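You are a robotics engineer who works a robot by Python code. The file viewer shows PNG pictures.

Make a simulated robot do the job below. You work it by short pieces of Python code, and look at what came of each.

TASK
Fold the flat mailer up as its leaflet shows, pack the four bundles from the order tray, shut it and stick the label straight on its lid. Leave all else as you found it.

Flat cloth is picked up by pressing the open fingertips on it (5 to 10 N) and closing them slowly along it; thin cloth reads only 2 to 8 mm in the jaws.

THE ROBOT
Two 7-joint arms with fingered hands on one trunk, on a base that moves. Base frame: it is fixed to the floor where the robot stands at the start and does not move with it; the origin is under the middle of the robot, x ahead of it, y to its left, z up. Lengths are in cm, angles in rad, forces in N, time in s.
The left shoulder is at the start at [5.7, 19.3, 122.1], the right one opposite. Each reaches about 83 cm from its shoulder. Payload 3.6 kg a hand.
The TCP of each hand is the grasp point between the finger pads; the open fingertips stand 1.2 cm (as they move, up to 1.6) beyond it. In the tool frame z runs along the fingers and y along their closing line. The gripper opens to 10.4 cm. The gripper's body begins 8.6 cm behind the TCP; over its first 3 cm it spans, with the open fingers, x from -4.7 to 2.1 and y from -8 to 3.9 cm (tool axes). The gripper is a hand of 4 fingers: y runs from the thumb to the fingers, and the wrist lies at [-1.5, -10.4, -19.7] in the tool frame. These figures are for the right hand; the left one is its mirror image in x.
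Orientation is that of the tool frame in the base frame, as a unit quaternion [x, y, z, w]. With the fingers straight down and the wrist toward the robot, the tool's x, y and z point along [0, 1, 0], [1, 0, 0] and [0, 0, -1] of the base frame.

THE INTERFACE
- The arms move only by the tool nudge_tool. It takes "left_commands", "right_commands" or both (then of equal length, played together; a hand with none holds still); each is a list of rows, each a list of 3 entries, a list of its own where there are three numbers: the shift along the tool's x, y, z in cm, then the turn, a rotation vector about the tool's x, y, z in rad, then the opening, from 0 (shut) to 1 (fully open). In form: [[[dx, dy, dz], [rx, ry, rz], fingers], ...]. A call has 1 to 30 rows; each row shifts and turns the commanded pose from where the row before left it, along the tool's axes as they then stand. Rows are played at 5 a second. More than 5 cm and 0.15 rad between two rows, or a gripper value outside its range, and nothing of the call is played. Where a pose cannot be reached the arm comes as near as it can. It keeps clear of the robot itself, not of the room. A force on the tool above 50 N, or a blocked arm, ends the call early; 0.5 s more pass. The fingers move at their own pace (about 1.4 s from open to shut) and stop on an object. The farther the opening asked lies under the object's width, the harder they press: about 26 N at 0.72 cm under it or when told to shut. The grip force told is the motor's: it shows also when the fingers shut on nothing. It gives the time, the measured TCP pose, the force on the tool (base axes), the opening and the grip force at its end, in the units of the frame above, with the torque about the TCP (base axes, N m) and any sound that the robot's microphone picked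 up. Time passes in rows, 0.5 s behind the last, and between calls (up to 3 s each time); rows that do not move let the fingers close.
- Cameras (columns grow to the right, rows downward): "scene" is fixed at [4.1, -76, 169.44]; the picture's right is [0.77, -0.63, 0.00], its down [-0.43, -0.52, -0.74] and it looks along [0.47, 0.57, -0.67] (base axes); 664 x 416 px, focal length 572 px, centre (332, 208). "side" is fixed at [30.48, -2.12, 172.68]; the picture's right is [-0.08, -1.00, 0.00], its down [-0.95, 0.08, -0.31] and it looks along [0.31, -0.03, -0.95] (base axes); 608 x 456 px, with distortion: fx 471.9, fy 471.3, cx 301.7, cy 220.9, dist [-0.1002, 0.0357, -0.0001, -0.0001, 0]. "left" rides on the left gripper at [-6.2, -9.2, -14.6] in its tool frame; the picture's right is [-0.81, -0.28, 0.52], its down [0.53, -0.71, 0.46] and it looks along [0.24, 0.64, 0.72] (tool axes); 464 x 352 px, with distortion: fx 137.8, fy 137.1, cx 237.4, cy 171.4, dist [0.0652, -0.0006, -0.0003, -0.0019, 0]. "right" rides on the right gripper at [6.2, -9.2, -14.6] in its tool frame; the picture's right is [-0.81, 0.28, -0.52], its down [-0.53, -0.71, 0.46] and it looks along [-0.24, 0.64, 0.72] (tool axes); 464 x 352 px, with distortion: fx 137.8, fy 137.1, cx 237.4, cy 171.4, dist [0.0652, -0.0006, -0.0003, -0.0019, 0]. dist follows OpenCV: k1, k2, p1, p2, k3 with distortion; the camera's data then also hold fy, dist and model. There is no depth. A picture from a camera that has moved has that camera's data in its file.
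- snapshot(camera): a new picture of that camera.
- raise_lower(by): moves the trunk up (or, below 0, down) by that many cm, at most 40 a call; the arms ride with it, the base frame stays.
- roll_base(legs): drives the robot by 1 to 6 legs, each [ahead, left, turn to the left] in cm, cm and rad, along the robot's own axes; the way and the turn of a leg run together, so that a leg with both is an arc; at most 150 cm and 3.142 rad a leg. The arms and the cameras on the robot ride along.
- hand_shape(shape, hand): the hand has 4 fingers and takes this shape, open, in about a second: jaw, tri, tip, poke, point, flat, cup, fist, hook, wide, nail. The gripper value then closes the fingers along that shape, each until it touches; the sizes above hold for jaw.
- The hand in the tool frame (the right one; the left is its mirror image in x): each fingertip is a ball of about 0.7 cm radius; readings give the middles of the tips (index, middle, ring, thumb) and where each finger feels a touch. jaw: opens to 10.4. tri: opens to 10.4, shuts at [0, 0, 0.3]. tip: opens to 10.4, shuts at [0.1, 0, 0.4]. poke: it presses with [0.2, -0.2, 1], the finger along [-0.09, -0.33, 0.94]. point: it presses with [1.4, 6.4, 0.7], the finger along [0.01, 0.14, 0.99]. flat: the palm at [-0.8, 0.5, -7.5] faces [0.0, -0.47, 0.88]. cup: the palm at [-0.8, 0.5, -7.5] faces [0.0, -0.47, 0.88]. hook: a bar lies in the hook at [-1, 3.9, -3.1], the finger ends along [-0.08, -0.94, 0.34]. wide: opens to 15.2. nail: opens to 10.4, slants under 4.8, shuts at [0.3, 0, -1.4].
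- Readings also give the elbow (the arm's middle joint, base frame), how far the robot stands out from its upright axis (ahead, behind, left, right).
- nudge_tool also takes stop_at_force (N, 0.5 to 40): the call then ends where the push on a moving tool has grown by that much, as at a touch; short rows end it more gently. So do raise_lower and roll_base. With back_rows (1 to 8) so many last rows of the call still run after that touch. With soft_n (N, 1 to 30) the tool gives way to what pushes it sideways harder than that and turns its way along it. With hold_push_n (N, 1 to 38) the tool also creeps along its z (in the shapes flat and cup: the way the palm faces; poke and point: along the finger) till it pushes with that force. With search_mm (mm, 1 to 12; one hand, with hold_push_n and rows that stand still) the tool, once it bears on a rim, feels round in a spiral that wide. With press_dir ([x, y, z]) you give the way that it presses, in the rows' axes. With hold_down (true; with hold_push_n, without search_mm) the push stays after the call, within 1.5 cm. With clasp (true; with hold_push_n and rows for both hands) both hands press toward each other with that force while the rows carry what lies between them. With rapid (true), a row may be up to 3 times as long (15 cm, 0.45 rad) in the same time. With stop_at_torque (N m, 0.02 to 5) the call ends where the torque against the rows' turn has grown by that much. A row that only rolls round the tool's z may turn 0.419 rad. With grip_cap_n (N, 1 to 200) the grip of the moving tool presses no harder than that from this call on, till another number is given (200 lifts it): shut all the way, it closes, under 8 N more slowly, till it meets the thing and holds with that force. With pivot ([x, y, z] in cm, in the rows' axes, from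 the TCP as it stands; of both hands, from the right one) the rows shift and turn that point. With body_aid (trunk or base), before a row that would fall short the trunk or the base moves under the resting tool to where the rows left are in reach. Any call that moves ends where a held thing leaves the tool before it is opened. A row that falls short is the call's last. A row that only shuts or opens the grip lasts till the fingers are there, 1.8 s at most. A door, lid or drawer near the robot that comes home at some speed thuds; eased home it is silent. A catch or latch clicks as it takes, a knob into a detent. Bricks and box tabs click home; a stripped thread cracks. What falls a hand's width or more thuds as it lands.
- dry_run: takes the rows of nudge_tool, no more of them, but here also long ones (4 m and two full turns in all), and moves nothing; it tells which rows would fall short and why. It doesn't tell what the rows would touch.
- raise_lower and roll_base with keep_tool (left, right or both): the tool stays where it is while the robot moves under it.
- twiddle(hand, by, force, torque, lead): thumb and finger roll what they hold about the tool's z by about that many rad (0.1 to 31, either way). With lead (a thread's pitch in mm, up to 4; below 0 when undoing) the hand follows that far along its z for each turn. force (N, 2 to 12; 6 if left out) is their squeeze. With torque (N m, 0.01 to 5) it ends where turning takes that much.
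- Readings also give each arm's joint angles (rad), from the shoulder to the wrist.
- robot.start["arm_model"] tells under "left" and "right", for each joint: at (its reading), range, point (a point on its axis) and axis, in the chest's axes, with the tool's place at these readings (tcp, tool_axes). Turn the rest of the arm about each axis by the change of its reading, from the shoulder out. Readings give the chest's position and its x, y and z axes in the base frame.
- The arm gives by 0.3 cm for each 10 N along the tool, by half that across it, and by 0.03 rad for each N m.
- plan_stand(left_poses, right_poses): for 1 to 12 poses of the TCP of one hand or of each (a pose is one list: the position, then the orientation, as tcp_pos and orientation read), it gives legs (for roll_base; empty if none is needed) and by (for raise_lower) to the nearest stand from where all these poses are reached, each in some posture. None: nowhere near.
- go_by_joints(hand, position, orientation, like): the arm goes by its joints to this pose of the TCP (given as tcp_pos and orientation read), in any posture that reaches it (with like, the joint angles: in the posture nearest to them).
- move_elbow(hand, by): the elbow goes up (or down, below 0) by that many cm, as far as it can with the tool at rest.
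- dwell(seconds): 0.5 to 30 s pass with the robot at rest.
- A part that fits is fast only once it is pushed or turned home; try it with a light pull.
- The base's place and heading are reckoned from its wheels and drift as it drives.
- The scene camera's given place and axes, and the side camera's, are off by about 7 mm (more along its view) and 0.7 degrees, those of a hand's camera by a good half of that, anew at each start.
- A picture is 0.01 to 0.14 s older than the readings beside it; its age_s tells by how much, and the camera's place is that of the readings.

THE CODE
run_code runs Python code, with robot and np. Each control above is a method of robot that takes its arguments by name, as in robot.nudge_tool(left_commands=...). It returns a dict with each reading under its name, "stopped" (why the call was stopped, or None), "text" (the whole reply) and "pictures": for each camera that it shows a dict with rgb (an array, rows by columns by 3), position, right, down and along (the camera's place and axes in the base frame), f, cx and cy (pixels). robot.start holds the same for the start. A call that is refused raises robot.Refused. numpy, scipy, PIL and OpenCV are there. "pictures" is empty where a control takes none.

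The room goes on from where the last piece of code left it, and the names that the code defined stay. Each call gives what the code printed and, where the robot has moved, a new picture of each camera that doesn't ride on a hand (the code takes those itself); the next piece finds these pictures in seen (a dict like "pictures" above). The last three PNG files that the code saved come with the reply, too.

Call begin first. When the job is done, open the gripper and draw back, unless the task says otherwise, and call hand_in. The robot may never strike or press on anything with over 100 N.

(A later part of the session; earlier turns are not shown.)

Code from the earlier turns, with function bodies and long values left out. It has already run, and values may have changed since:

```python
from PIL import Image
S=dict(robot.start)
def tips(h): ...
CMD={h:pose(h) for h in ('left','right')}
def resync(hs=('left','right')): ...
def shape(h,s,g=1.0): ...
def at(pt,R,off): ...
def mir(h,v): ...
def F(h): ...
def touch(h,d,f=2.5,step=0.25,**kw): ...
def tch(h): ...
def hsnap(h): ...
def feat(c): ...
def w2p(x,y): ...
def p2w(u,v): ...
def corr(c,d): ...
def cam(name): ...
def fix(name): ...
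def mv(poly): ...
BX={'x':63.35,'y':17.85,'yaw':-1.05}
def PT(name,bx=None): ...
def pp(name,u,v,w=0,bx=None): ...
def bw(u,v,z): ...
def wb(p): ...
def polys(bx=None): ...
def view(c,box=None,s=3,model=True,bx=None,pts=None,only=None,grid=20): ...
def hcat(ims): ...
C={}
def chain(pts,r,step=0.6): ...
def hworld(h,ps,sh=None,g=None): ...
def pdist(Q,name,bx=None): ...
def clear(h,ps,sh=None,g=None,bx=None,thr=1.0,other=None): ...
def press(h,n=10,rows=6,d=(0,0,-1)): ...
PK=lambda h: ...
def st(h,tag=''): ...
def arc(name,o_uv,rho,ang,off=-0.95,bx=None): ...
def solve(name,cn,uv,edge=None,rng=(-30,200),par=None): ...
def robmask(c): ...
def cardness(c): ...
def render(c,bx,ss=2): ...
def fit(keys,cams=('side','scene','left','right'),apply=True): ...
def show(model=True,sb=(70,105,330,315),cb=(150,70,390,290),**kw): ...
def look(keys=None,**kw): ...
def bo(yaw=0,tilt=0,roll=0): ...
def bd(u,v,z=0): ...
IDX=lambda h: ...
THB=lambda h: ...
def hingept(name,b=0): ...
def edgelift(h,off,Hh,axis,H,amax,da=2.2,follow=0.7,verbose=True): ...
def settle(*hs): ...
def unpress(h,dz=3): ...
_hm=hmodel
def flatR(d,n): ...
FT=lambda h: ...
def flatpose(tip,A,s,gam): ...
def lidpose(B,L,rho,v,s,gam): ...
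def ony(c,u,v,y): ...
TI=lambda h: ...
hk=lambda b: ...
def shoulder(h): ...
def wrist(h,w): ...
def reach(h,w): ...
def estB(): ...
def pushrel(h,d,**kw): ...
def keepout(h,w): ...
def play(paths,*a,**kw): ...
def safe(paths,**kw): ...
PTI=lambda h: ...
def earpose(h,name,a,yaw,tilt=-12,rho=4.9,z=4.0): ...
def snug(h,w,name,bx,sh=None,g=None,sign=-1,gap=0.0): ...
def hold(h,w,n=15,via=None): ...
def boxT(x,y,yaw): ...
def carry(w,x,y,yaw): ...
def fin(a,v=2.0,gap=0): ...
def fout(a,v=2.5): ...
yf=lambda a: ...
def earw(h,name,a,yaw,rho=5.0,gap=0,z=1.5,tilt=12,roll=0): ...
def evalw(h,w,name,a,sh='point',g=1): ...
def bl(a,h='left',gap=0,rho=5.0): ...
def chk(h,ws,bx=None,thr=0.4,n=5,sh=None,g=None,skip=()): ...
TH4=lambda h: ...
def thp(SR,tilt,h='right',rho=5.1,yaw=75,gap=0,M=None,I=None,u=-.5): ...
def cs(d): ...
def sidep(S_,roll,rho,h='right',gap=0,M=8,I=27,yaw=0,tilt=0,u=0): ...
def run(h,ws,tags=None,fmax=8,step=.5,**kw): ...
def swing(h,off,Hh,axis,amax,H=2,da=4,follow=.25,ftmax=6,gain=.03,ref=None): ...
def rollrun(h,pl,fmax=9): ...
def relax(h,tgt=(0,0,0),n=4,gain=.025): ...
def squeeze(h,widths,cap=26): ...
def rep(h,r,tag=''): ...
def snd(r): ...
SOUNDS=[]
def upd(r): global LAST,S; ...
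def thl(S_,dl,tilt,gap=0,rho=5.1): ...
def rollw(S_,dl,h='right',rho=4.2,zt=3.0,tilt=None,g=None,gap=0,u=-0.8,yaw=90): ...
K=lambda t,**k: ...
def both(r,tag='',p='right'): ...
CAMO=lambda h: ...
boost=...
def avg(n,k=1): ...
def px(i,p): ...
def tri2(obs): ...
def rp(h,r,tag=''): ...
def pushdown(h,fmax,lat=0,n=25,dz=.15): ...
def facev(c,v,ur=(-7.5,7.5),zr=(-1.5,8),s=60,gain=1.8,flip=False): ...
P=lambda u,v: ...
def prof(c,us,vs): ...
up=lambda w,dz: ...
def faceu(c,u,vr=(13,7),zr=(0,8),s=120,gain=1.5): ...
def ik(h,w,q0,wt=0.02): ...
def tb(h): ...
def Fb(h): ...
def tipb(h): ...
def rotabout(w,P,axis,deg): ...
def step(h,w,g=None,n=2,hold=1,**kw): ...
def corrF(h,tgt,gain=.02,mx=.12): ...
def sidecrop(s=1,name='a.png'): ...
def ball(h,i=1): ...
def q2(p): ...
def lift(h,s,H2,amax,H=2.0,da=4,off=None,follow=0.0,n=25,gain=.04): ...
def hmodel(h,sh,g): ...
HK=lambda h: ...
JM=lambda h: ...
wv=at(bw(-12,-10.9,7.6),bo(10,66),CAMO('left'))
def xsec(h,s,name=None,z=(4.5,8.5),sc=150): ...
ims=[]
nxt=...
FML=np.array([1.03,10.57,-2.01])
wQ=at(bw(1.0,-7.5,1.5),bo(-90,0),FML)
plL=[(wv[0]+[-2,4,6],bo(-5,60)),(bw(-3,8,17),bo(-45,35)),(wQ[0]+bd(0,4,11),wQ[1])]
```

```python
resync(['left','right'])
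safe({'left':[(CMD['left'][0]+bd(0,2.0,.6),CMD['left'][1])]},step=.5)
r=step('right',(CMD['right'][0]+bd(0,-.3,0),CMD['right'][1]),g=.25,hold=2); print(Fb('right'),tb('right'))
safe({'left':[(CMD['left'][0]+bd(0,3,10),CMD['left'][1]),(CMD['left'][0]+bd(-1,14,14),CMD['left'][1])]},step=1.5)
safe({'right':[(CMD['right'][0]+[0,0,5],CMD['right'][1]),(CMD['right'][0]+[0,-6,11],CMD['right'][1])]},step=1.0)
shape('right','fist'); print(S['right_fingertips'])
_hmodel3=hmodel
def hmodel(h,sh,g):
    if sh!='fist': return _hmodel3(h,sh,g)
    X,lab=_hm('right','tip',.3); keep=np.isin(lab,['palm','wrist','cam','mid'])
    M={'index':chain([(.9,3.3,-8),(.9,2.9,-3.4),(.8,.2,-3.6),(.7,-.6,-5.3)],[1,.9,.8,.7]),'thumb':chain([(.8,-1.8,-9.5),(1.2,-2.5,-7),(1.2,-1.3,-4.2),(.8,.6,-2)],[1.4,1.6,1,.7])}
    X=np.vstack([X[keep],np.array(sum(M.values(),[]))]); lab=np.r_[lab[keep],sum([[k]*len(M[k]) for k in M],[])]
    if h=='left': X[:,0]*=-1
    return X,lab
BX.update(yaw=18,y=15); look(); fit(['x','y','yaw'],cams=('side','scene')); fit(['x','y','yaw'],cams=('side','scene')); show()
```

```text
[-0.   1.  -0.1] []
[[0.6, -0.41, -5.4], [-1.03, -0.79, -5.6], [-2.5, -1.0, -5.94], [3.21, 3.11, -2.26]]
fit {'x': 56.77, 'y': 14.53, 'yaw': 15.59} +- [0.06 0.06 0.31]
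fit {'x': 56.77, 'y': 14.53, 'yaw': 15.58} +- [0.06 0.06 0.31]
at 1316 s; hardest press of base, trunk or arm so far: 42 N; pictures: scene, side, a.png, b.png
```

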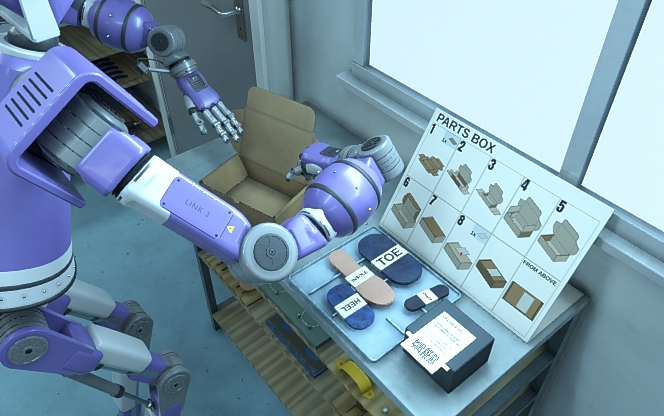

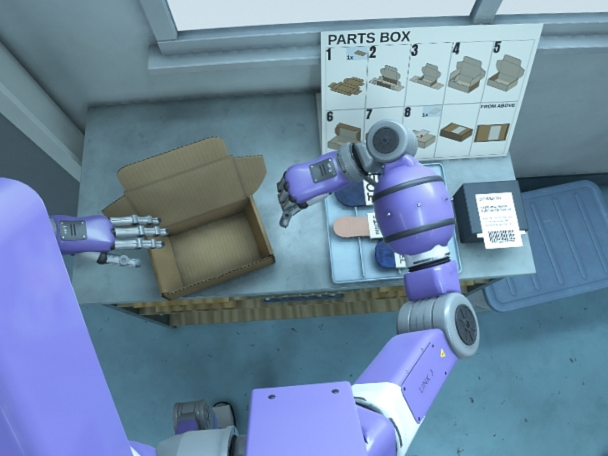

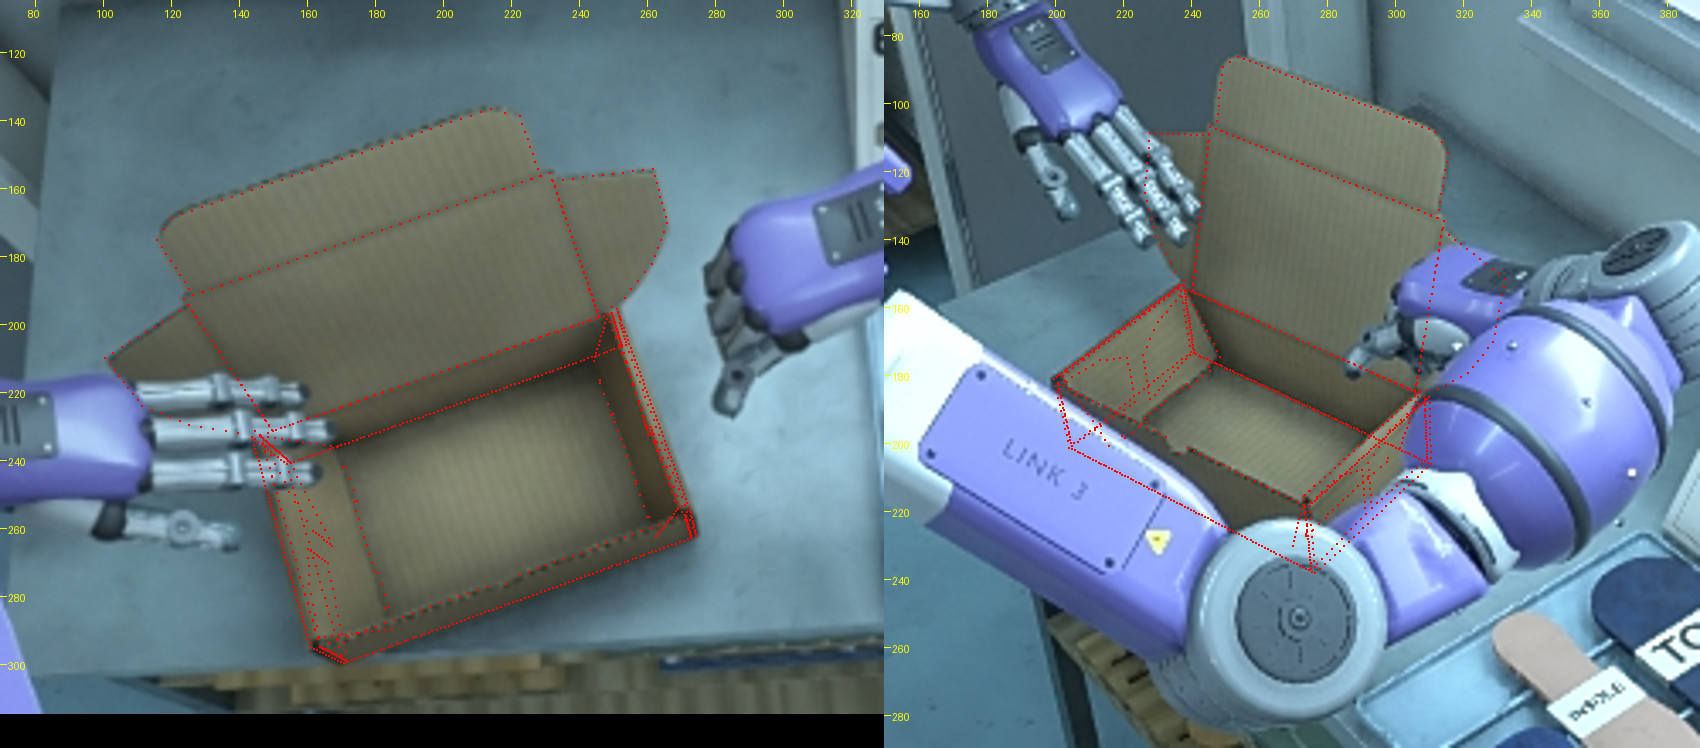

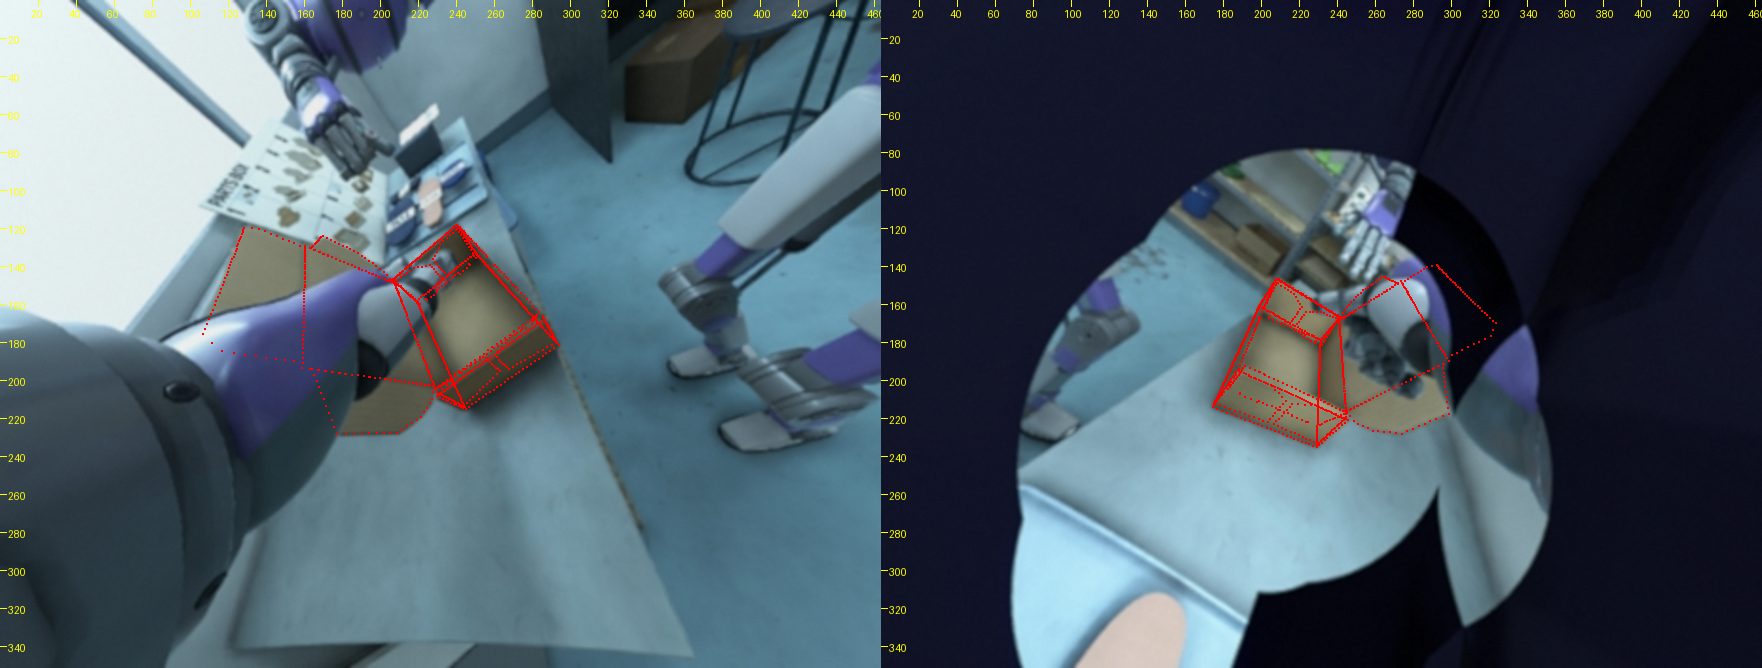

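```python
shape('right','tri'); r=step('right',CMD['right'],g=.5,n=1,hold=4); print(S['right_fingertips'])
wG=(bw(-0.8,-10.9,4.5),bo(90,0))
print({str(k):v for k,v in clear('right',wG,'tri',.5,thr=1.0).items()},reach('right',wG))
pl_=[(wG[0]+[0,0,7],wG[1]),wG]
safe({'right':pl_[:1]}); safe({'right':pl_[1:]},step=1); settle('right'); print(Fb('right'),tb('right'),S['right_joint angles'])
for g in (.3,.2,.12,0):
    r=step('right',CMD['right'],g=g,n=1,hold=2,grip_cap_n=12); print(g,Fb('right'),tb('right'),round(S['right_gripper_width'],2),S['right_grasp_force'])
look(); fit(['x','y','yaw'],cams=('side','scene')); show()
```

```text
[[0.82, 3.3, 0.33], [-0.91, 3.35, 0.37], [-2.45, -0.75, -5.49], [0.0, -3.36, 0.31]]
{'SR-mid': 0.4, 'MR-mid': -0.2, 'IR-mid': -0.2} 48.6
[-0.5  0.4  0.1] [] [0.983, 0.567, -0.679, 1.459, 1.405, -1.499, -1.363]
0.3 [ 0.1  0.3 -0.6] [] 3.15 0.1
0.2 [-0.2 -0.2 -0.6] [] 1.96 0.1
0.12 [-0.4  0.9 -0.4] [[-1.52, -10.35, 4.23], [0.04, -10.29, 4.28], None, [-0.84, -11.16, 4.4]] 1.36 8.8
0 [-0.1 -0.4 -0.2] [[-1.77, -10.31, 4.23], [-0.03, -10.37, 4.21], None, [-0.86, -11.19, 4.31]] 0.99 11.8
fit {'x': 56.77, 'y': 14.8, 'yaw': 15.58} +- [0.06 0.07 0.34]
at 1328 s; hardest press of base, trunk or arm so far: 42 N; pictures: scene, side, a.png, b.png
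```

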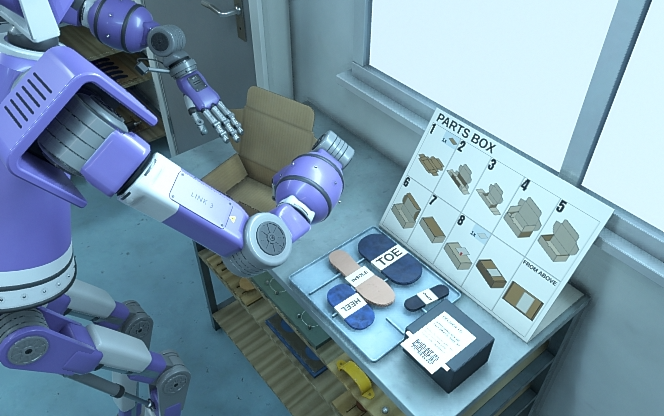

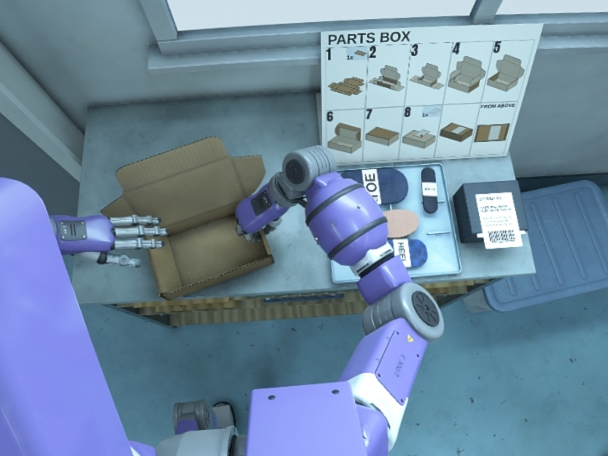

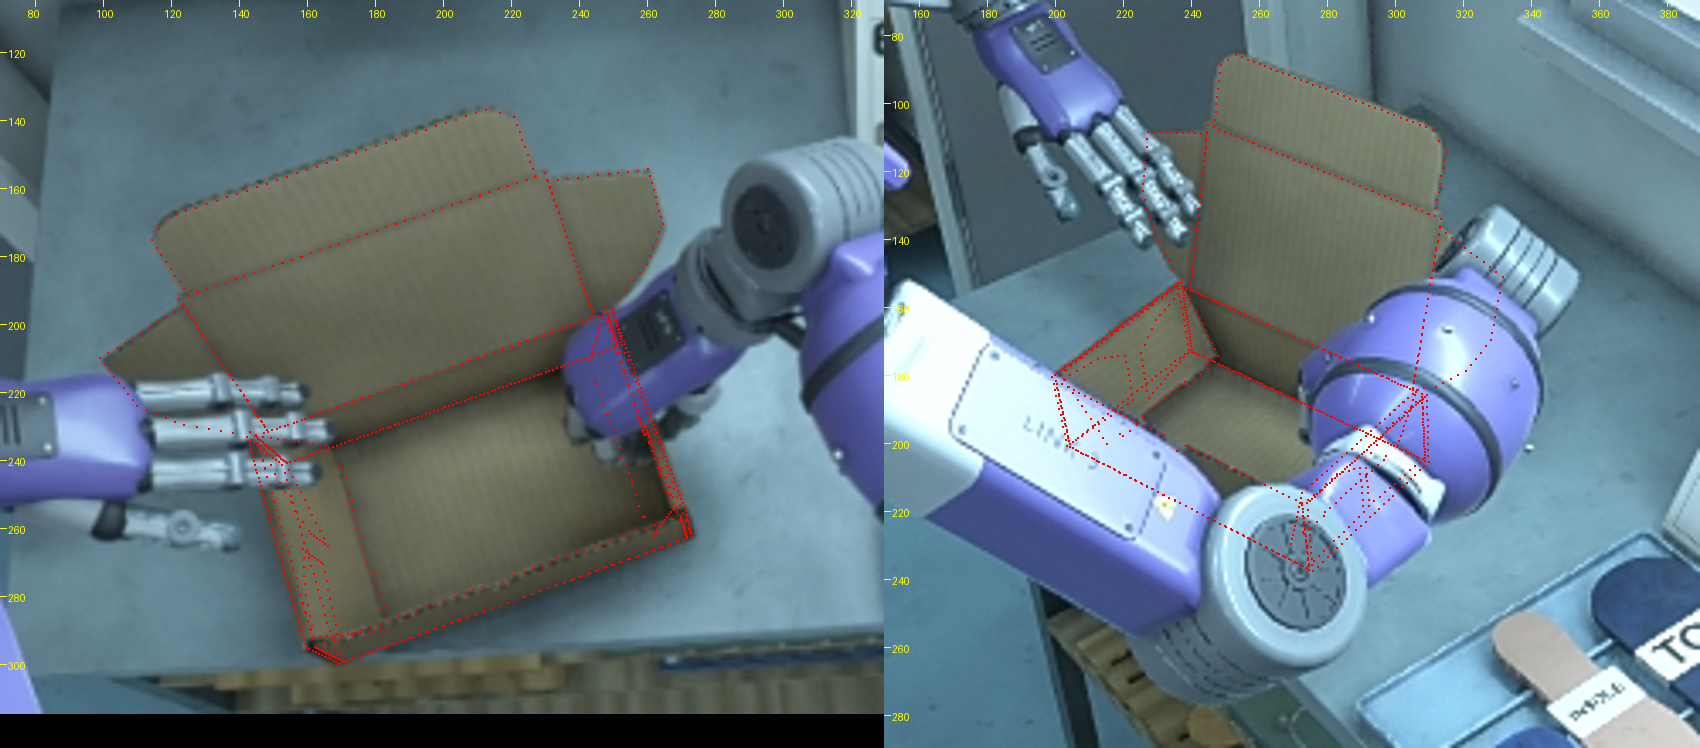

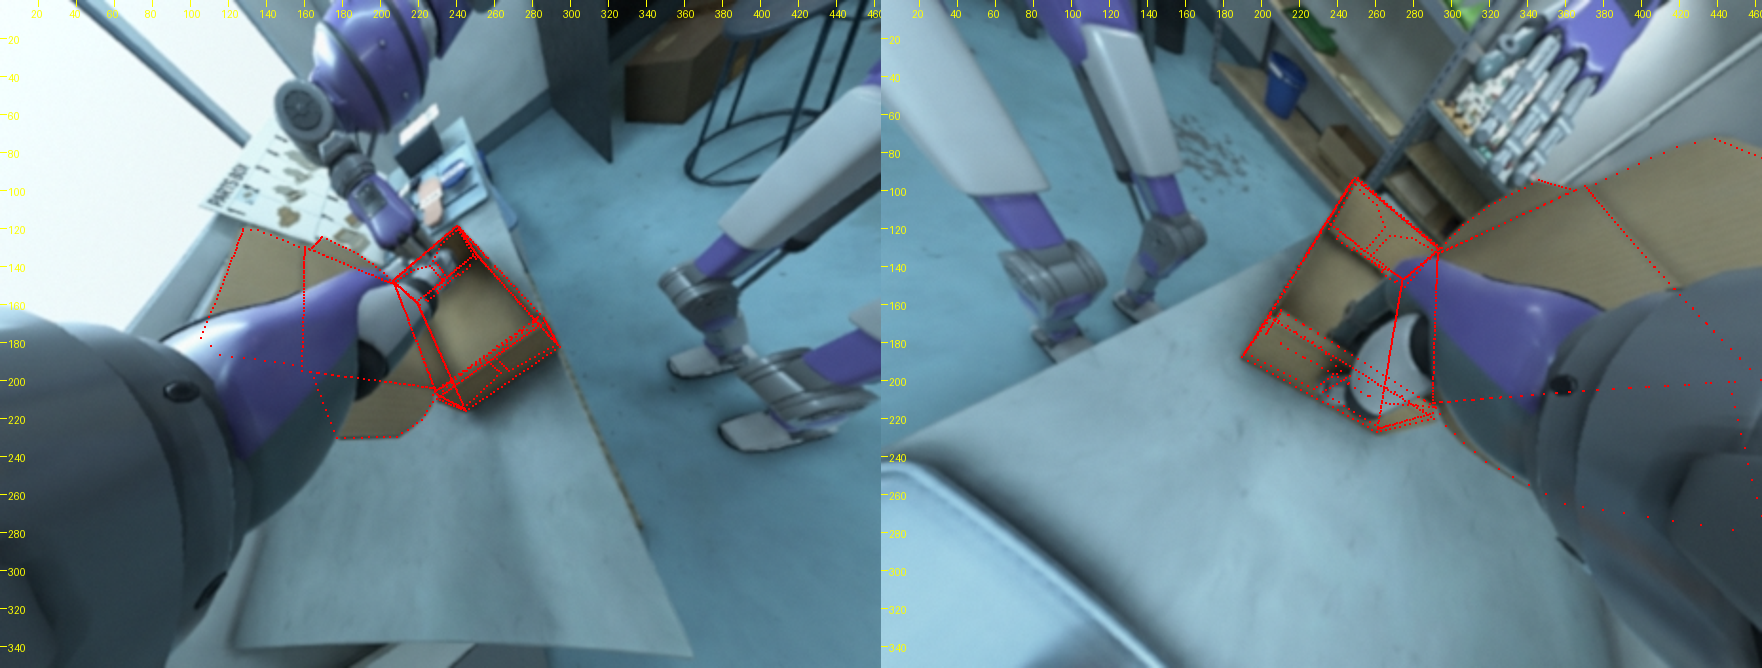

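```python
w=carry(CMD['right'],57.6,18.0,0.0)
safe({'left':[(CMD['left'][0]+[-3,3,2],CMD['left'][1])]}); shape('left','jaw'); r=step('left',CMD['left'],g=.15,n=1,hold=4,grip_cap_n=14)
r=play({'right':[w]},step=.5,rstep=.03,quiet=True); print(r['stopped'],Fb('right'))
BX.update(x=57.6,y=18,yaw=0); look(); fit(['x','y','yaw'],cams=('side','scene')); print(tb('right'))
wv=at(bw(-12,-10.9,7.6),bo(15,66),CAMO('left'))
plL=[(bw(-3,12,17),bo(-45,35)),(wv[0]+[-2,4,5],bo(-5,60)),wv]
print(chk('left',plL,thr=1.5)); safe({'left':plL}); settle('left')
X0=xsec('left',-1,z=(2.5,8.5))
Image.fromarray(hcat([view(boost(C['left'],1.3),None,2,False),X0])).save('a.png'); print(tipb('right'))
```

```text
None [-0.3 -0.   0.9]
fit {'x': 56.82, 'y': 17.88, 'yaw': 4.53} +- [0.05 0.07 0.28]
[[-1.73, -10.43, 4.23], [0.09, -10.46, 4.19], None, [-0.97, -11.42, 4.33]]
{}
[[-1.56, -9.94, 4.15], [0.01, -9.91, 4.21], [1.61, -11.65, 10.95], [-0.96, -11.91, 4.23]]
at 1339 s; hardest press of base, trunk or arm so far: 42 N; pictures: scene, side, b.png, a.png
```

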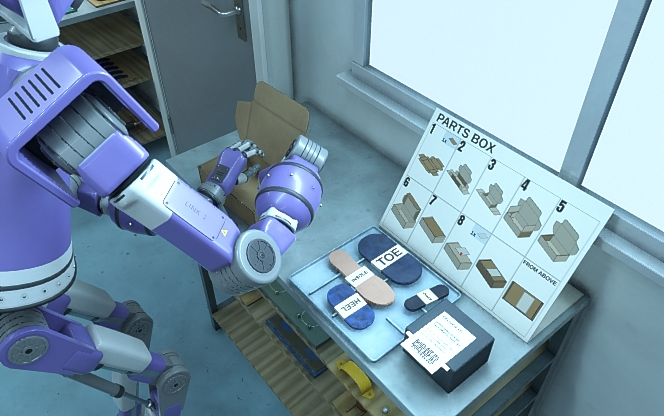

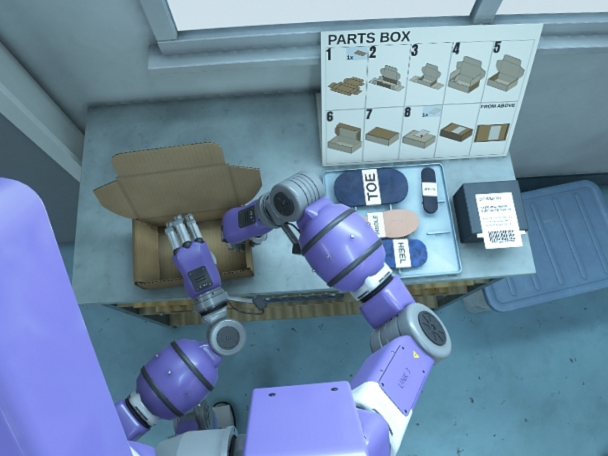

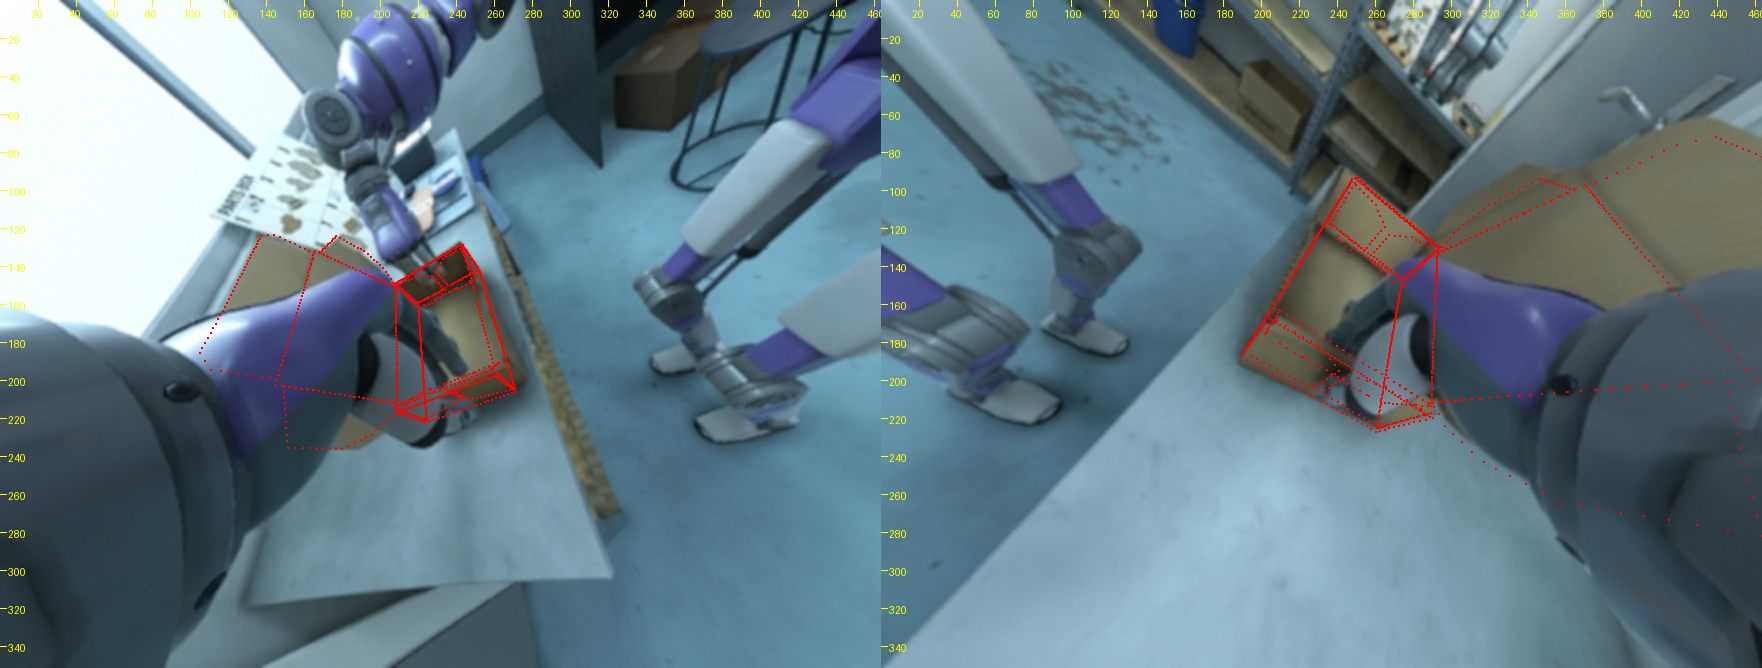

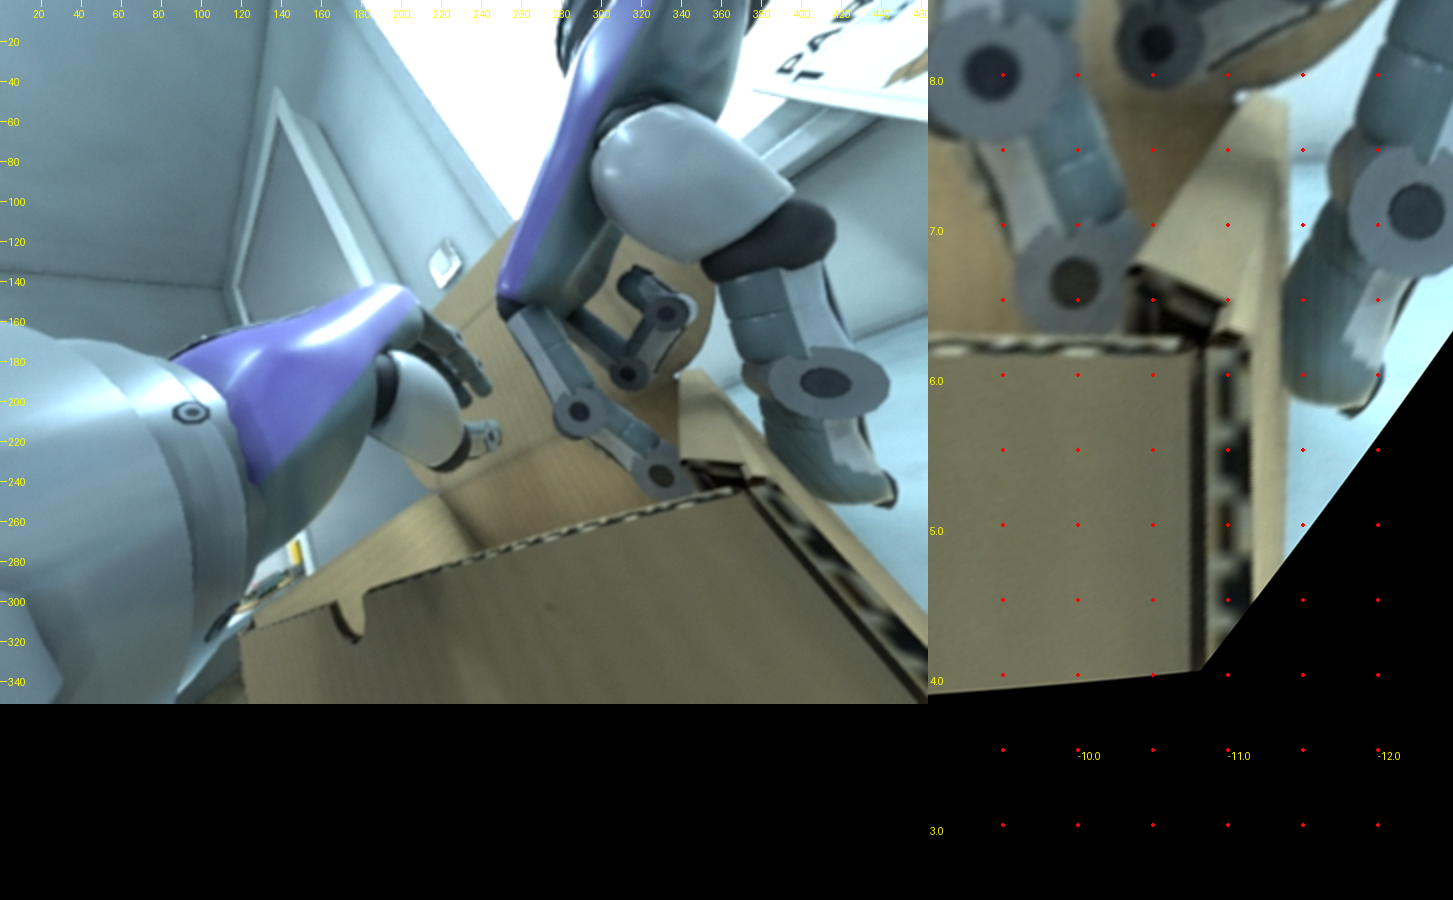

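```python
FMR=np.array([-1.03,10.57,-2.01]); FMh={'right':FMR,'left':FML}
wP=at(bw(0.8,-9.0,7.2),bo(90,28),FMR)
print({str(k):v for k,v in clear('right',wP,'flat',1,thr=1.5,other=True).items()},reach('right',wP),np.round(wrist('right',wP)))
a0=(CMD['right'][0]+[0,0,4.5],CMD['right'][1]); a1=(wP[0]+[0,-1,9],bo(90,15))
print(chk('right',[a0,a1],thr=1.0,g=.4)); 
print(play({'right':[a0,a1,up(wP,1.5),wP]},dry=True))
```

```text
{'FR-index': 0.6, 'BR-mid': 0.3, 'SR-mid': -0.1, 'SR-index': -0.4, 'MR-mid': -0.6, 'MR-index': -0.8, 'IR-mid': -0.6, 'IR-index': -0.9, 'HH mid/thumb': 6.0} 54.8 [ 61. -18.  89.]
{'MR-mid': (0.7, 0), 'IR-mid': (0.7, 0), 'HH index/thumb': (1.6, 0)}
every row is in reach
right fingertips at the last pose, as now bent (base frame): [[57.1, 1.5, 76.6], [58.7, 1.7, 76.7], [60.8, -2.8, 82.0], [58.0, -0.2, 75.8]]
at 1339 s; hardest press of base, trunk or arm so far: 42 N; pictures: scene, side
```

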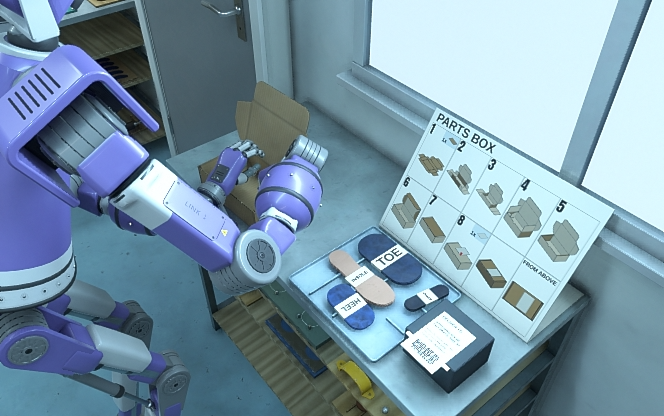

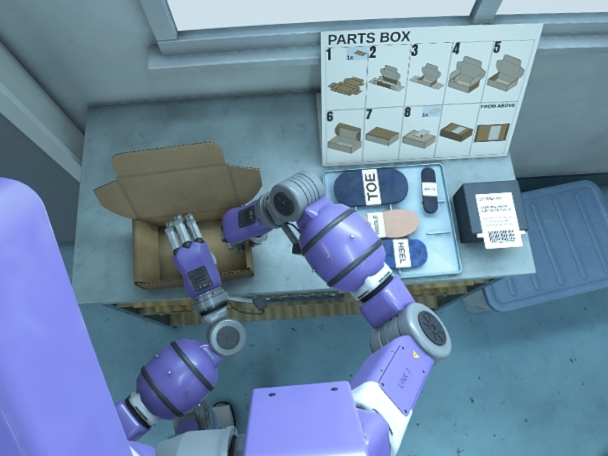

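```python
upd(robot.dwell(seconds=20))
r=step('right',CMD['right'],g=.33,n=1,hold=2); X1=xsec('left',-1,sc=110)
safe({'right':[a0,a1]},step=2); shape('right','flat')
safe({'right':[up(wP,1.8)]}); X2=xsec('left',-1,sc=110)
r=touch('right',[0,0,-2.2],f=2,step=.2); print(Fb('right'),tb('right'),S['time_s'])
ims=[X1,X2]; nxt=9
for i in range(22):
    f=F('right'); r=step('right',(CMD['right'][0]+np.array([np.clip(f[0]*.012,-.05,.05),np.clip(f[1]*.012,-.05,.05),-.25]),CMD['right'][1]),n=1,hold=0)
    print(i,Fb('right'),q2(tips('right')[1]),[a[1:] if a else None for a in tb('right')],S['right_fingertips'][1])
    if F('right')[2]>nxt: ims.append(xsec('left',-1,sc=110)); nxt+=8
    if r['stopped'] or F('right')[2]>26 or SOUNDS or np.linalg.norm(F('right')[:2])>8 or (i>2 and F('right')[2]<2): break
ims.append(xsec('left',-1,sc=110))
Image.fromarray(hcat(ims[-5:])).save('a.png'); Image.fromarray(hcat([view(boost(C['left'],1.3),None,2,False),ims[0],ims[1]])).save('b.png')
```

```text
[ 0.4 -0.   1.6] [[-1.53, -10.88, 6.93], None, None, None] 1367.2
0 [0.5 1.  3.7] [-8.96  7.04] [[-10.72, 6.88], None, [-10.93, 6.9], None] [-1.17, 10.55, -2.03]
1 [-0.   1.9  6.2] [-9.07  7.01] [[-10.91, 6.92], None, [-11.09, 6.88], None] [-1.17, 10.55, -2.03]
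2 [-0.2  0.5  8.3] [-8.76  6.88] [[-10.73, 6.81], None, [-10.76, 6.78], None] [-1.17, 10.55, -2.03]
3 [-0.   1.1 10.8] [-8.84  7.03] [[-10.76, 6.7], [-10.86, 6.75], [-11.03, 6.68], None] [-1.08, 10.75, -2.15]
4 [-1.   1.4 13.7] [-8.65  7.05] [[-10.68, 6.77], [-10.87, 6.85], [-10.88, 6.78], None] [-1.09, 10.8, -2.12]
5 [-0.5  1.5 16.3] [-8.78  6.75] [[-10.79, 6.78], [-10.91, 6.79], [-10.98, 6.8], None] [-1.1, 10.58, -1.9]
6 [-1.3  1.5 19.6] [-8.87  7.04] [[-11.0, 6.79], [-10.99, 6.8], [-11.22, 6.86], None] [-1.02, 10.78, -2.07]
7 [-0.8  2.8 23. ] [-8.97  6.88] [[-10.85, 6.87], [-10.94, 6.86], [-11.11, 6.88], None] [-0.99, 10.51, -2.03]
8 [-2.3  1.7 26.5] [-8.83  7.03] [[-11.03, 6.87], [-11.0, 6.77], [-11.17, 6.8], None] [-1.12, 10.73, -2.01]
at 1374 s; hardest press of base, trunk or arm so far: 42 N; pictures: scene, side, a.png, b.png
```

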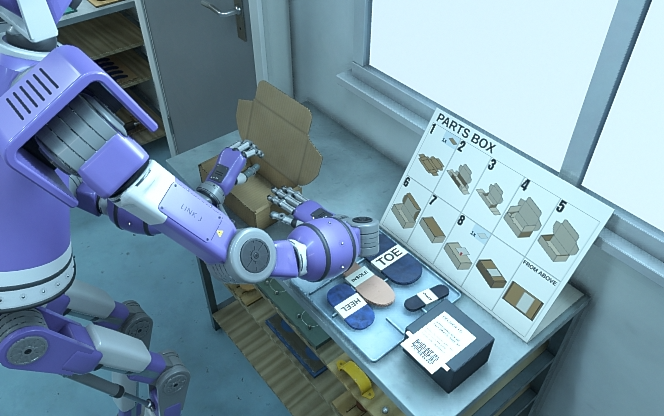

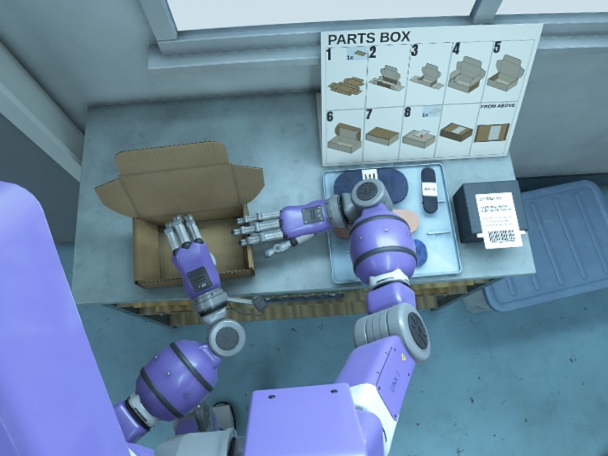

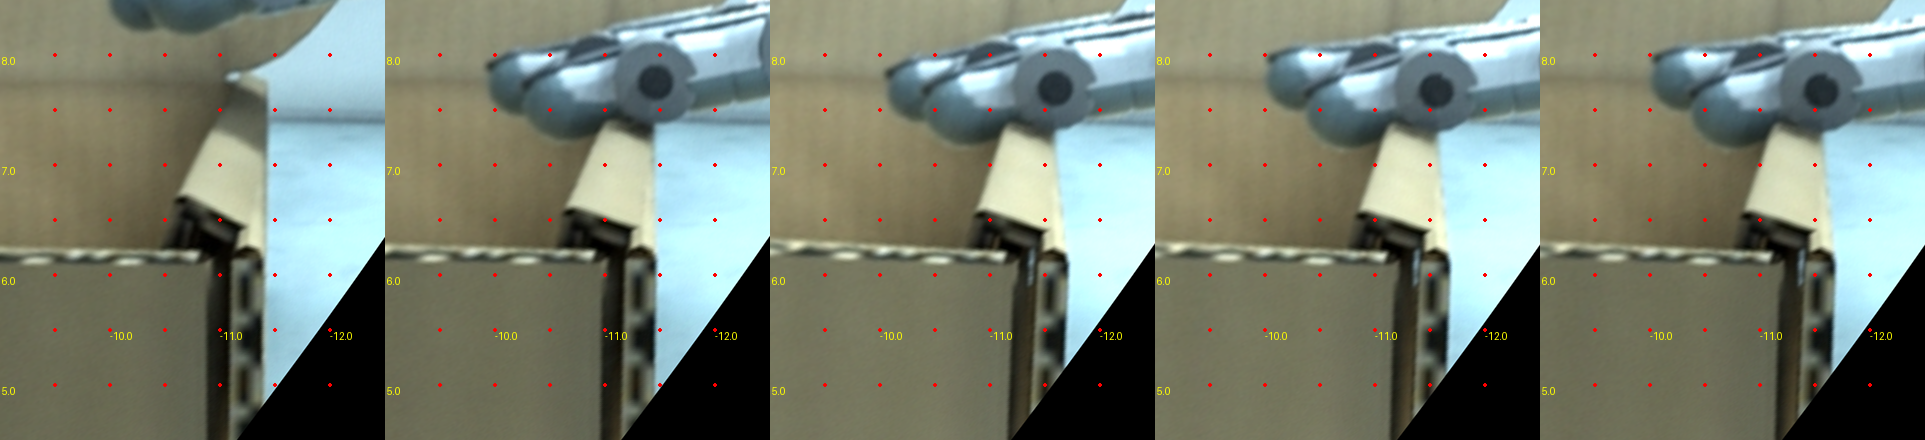

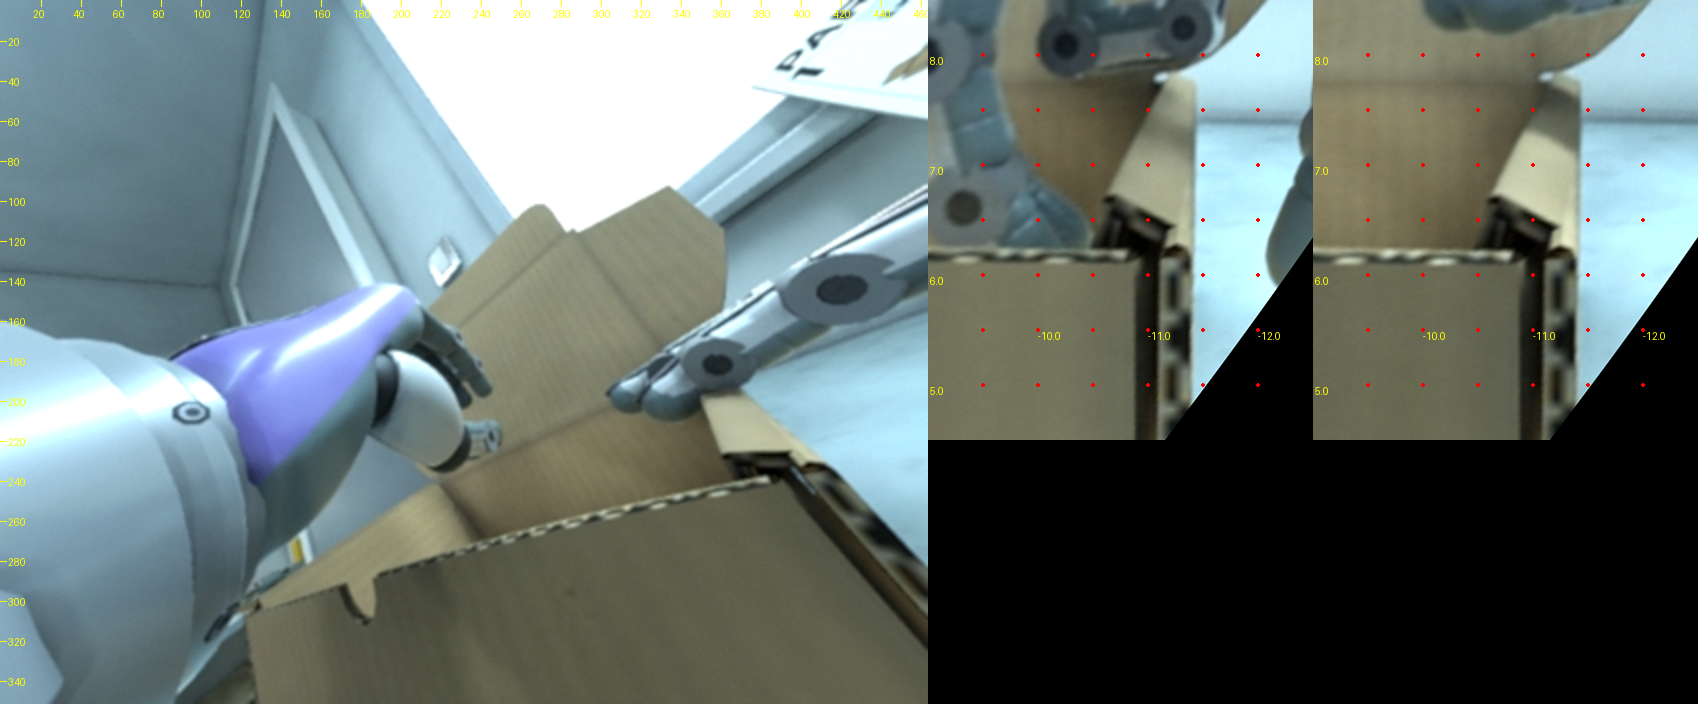

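```python
for i in range(6):
    e=Fb('right')-np.array([0,-1.0,20]); d=bd(np.clip(e[0]*.03,-.1,.1),np.clip(e[1]*.05,-.15,.15),np.clip(e[2]*.06,-.3,.3))
    r=step('right',(CMD['right'][0]+d,CMD['right'][1]),n=1,hold=1); print(Fb('right'),[a[1:] if a else None for a in tb('right')])
X=xsec('left',-1,sc=150); Image.fromarray(hcat([view(boost(C['left'],1.3),None,2,False),X])).save('b.png')
wf=at(bw(-4.5,1.0,12.5),bo(-86,30),CAMO('left')); print(np.round(wb(wf[0]),1),{str(k):v for k,v in clear('left',wf,'jaw',.15,thr=1.5,other=True).items()})
```

```text
[-1.6  2.4 25.1] [[-10.98, 6.83], [-11.11, 6.81], [-11.15, 6.95], None]
[-0.4  0.5 21.8] [[-10.82, 6.72], [-10.84, 6.71], [-10.93, 6.7], None]
[-0.2  1.7 22.4] [[-10.74, 6.77], [-10.81, 6.81], [-10.87, 6.75], None]
[ 0.3 -2.  18.2] [[-10.74, 6.89], None, [-11.05, 6.76], None]
[ 1.1  0.7 15.1] [[-10.87, 6.89], [-10.97, 6.87], [-11.03, 6.85], None]
[ 1.1 -2.8 19.3] [[-10.76, 6.72], [-10.69, 6.84], [-10.86, 6.76], None]
[  2.7 -13.8   4.5] {'Lid-palm': 1.1, 'Lid-wrist': 1.5, 'BR-thumb': -1.0, 'WR-mid': 0.7, 'SR-thumb': -0.9, 'MR-thumb': -0.2, 'IR-thumb': -0.8, 'HH thumb/mid': -1.2}
at 1379 s; hardest press of base, trunk or arm so far: 42 N; pictures: scene, side, b.png
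```

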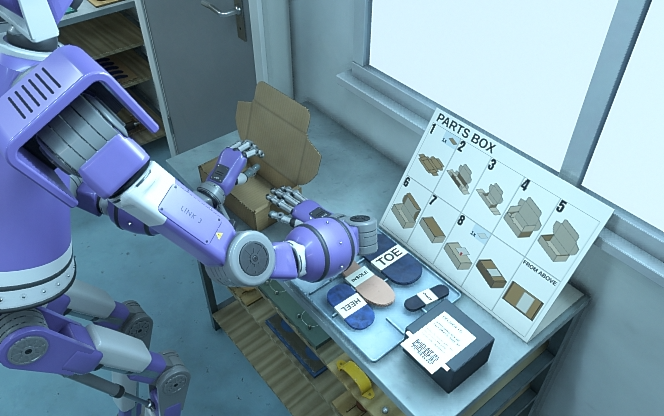

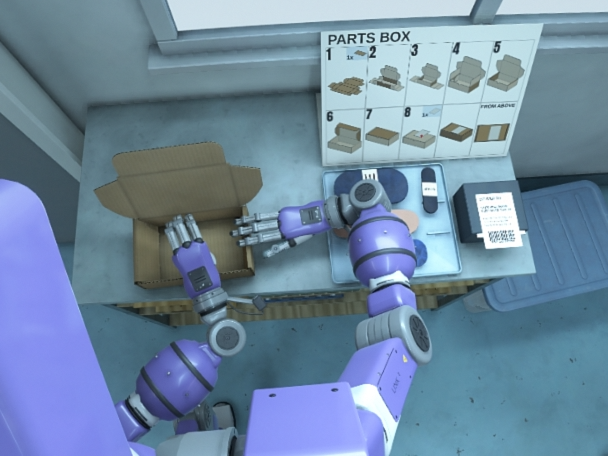

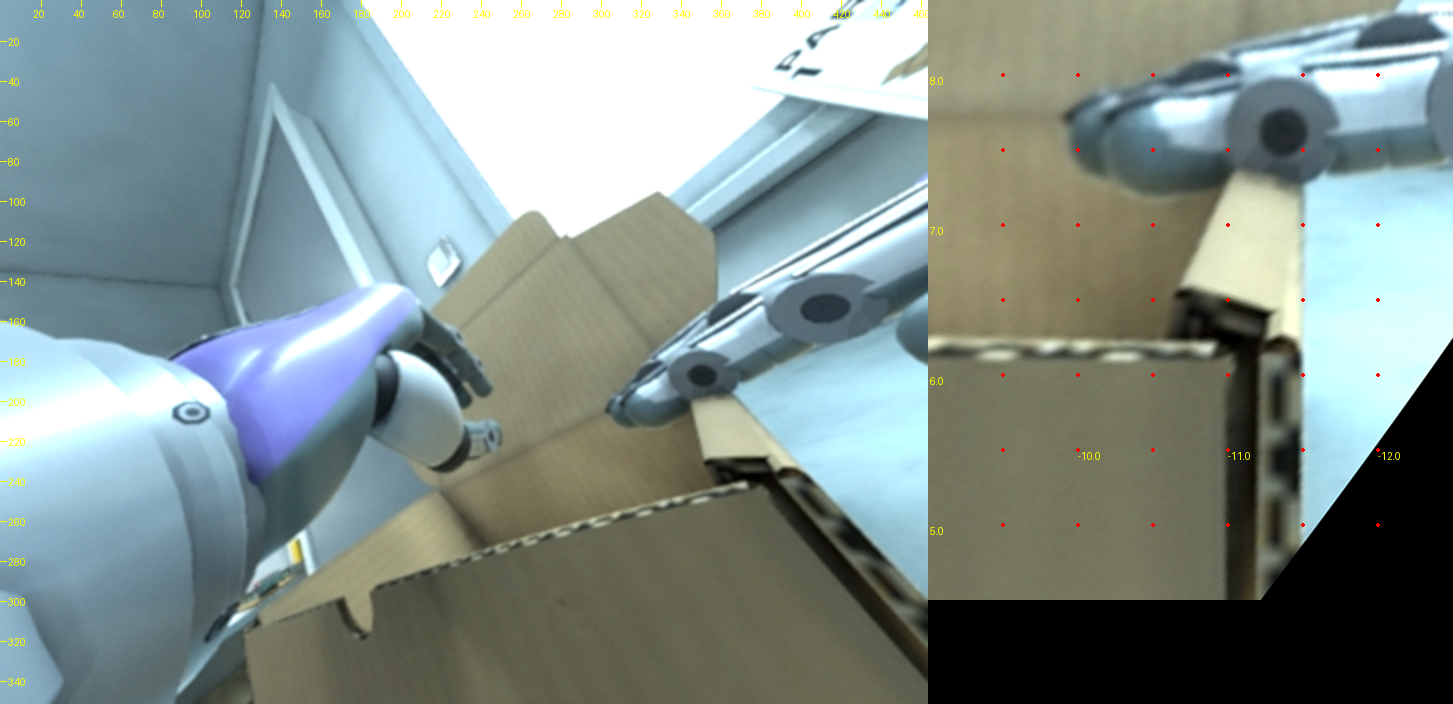

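```python
wQ=at(bw(1.0,-7.5,1.35),bo(-90,0),FML)
plL=[(wv[0]+[-2,4,6],bo(-5,60)),(bw(-3,8,17),bo(-45,35)),(wQ[0]+bd(0,6,11),wQ[1])]
print(chk('left',plL,thr=1.5)); safe({'left':plL}); shape('left','flat')
pl2=[(wQ[0]+bd(0,3,5),wQ[1]),wQ]; print(chk('left',pl2,thr=1.5,sh='flat'))
safe({'left':pl2},step=1.5); settle('left'); print('R',Fb('right'),tb('right'))
def pushfoot(h,s,fmax=11,n=22,d=.15,pmin=8):
    o='right' if h=='left' else 'left'
    for i in range(n):
        r=step(h,(CMD[h][0]+bd(0,s*d,0),CMD[h][1]),n=1,hold=0)
        print(i,'Q',Fb(h),q2(tips(h)[1]),[a[1:] for a in tb(h) if a],'P',Fb(o),q2(tips(o)[1]))
        if r['stopped'] or -s*Fb(h)[1]>fmax or SOUNDS or F(o)[2]<pmin: break
if F('right')[2]>10:
    r=play({'left':[(CMD['left'][0]+bd(0,-.5,0),CMD['left'][1])]},step=.4,quiet=True)
    pushfoot('left',-1)
C['left']=cam('left'); Image.fromarray(view(boost(C['left'],1.8),(150,75,310,195),8,True,only=['base'])).save('a.png')
```

```text
{}
{'HH mid/mid': (1.5, 1), 'base-mid': (0.0, 1), 'base-index': (0.4, 1), 'table-mid': (0.3, 1), 'IR-mid': (0.7, 1), 'table-index': (0.7, 1)}
R [ 0.3  0.9 20.3] [[-1.48, -10.89, 6.6], [0.68, -10.99, 6.72], [2.93, -11.1, 6.66], None]
0 Q [-0.2 -0.3 -0.3] [-8.25  1.14] [] P [-0.3  0.9 18.6] [-8.73  6.67]
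1 Q [ 0.3  0.8 -0.4] [-8.48  1.24] [] P [ 0.9  1.  20.2] [-8.47  7.12]
2 Q [-0.3  0.1  0. ] [-8.51  1.3 ] [] P [-0.7  0.7 20.5] [-8.45  6.66]
3 Q [0.5 1.2 0.2] [-8.65  1.3 ] [[-9.51, 1.36]] P [ 1.1  0.4 21. ] [-8.43  6.66]
4 Q [ 0.7  1.  -0.1] [-8.92  1.42] [[-9.71, 1.43]] P [-0.3  2.7 21.1] [-8.34  6.76]
5 Q [0.1 1.1 1.2] [-8.94  1.41] [[-9.79, 1.45]] P [ 0.5  2.2 21.5] [-8.27  6.98]
6 Q [-0.6  1.6  0.9] [-8.91  1.38] [[-9.94, 1.26]] P [ 0.4  1.3 21.1] [-8.29  6.88]
7 Q [0.1 3.8 1.1] [-8.96  1.54] [[-9.83, 1.33]] P [ 0.1  0.8 20.6] [-8.43  6.56]
8 Q [-1.   5.2  2.3] [-9.07  1.27] [[-9.8, 1.15]] P [ 0.1  0.8 21.6] [-8.34  6.74]
9 Q [-0.9  8.5  1.7] [-9.    1.28] [[-9.75, 1.13]] P [-0.4  1.1 21.8] [-8.25  6.92]
10 Q [-0.   8.7  2. ] [-9.23  1.21] [[-10.11, 1.26]] P [ 0.7 -1.2 19.7] [-8.43  6.85]
11 Q [ 0.1 10.5  2.1] [-9.26  1.4 ] [[-10.11, 1.26]] P [ 0.9 -3.  19.8] [-8.55  6.66]
12 Q [-0.5 12.5  4.1] [-9.31  1.51] [[-10.12, 1.33]] P [ 1.2 -2.8 22.4] [-8.41  7.21]
at 1397 s; hardest press of base, trunk or arm so far: 42 N; pictures: scene, side, a.png
```

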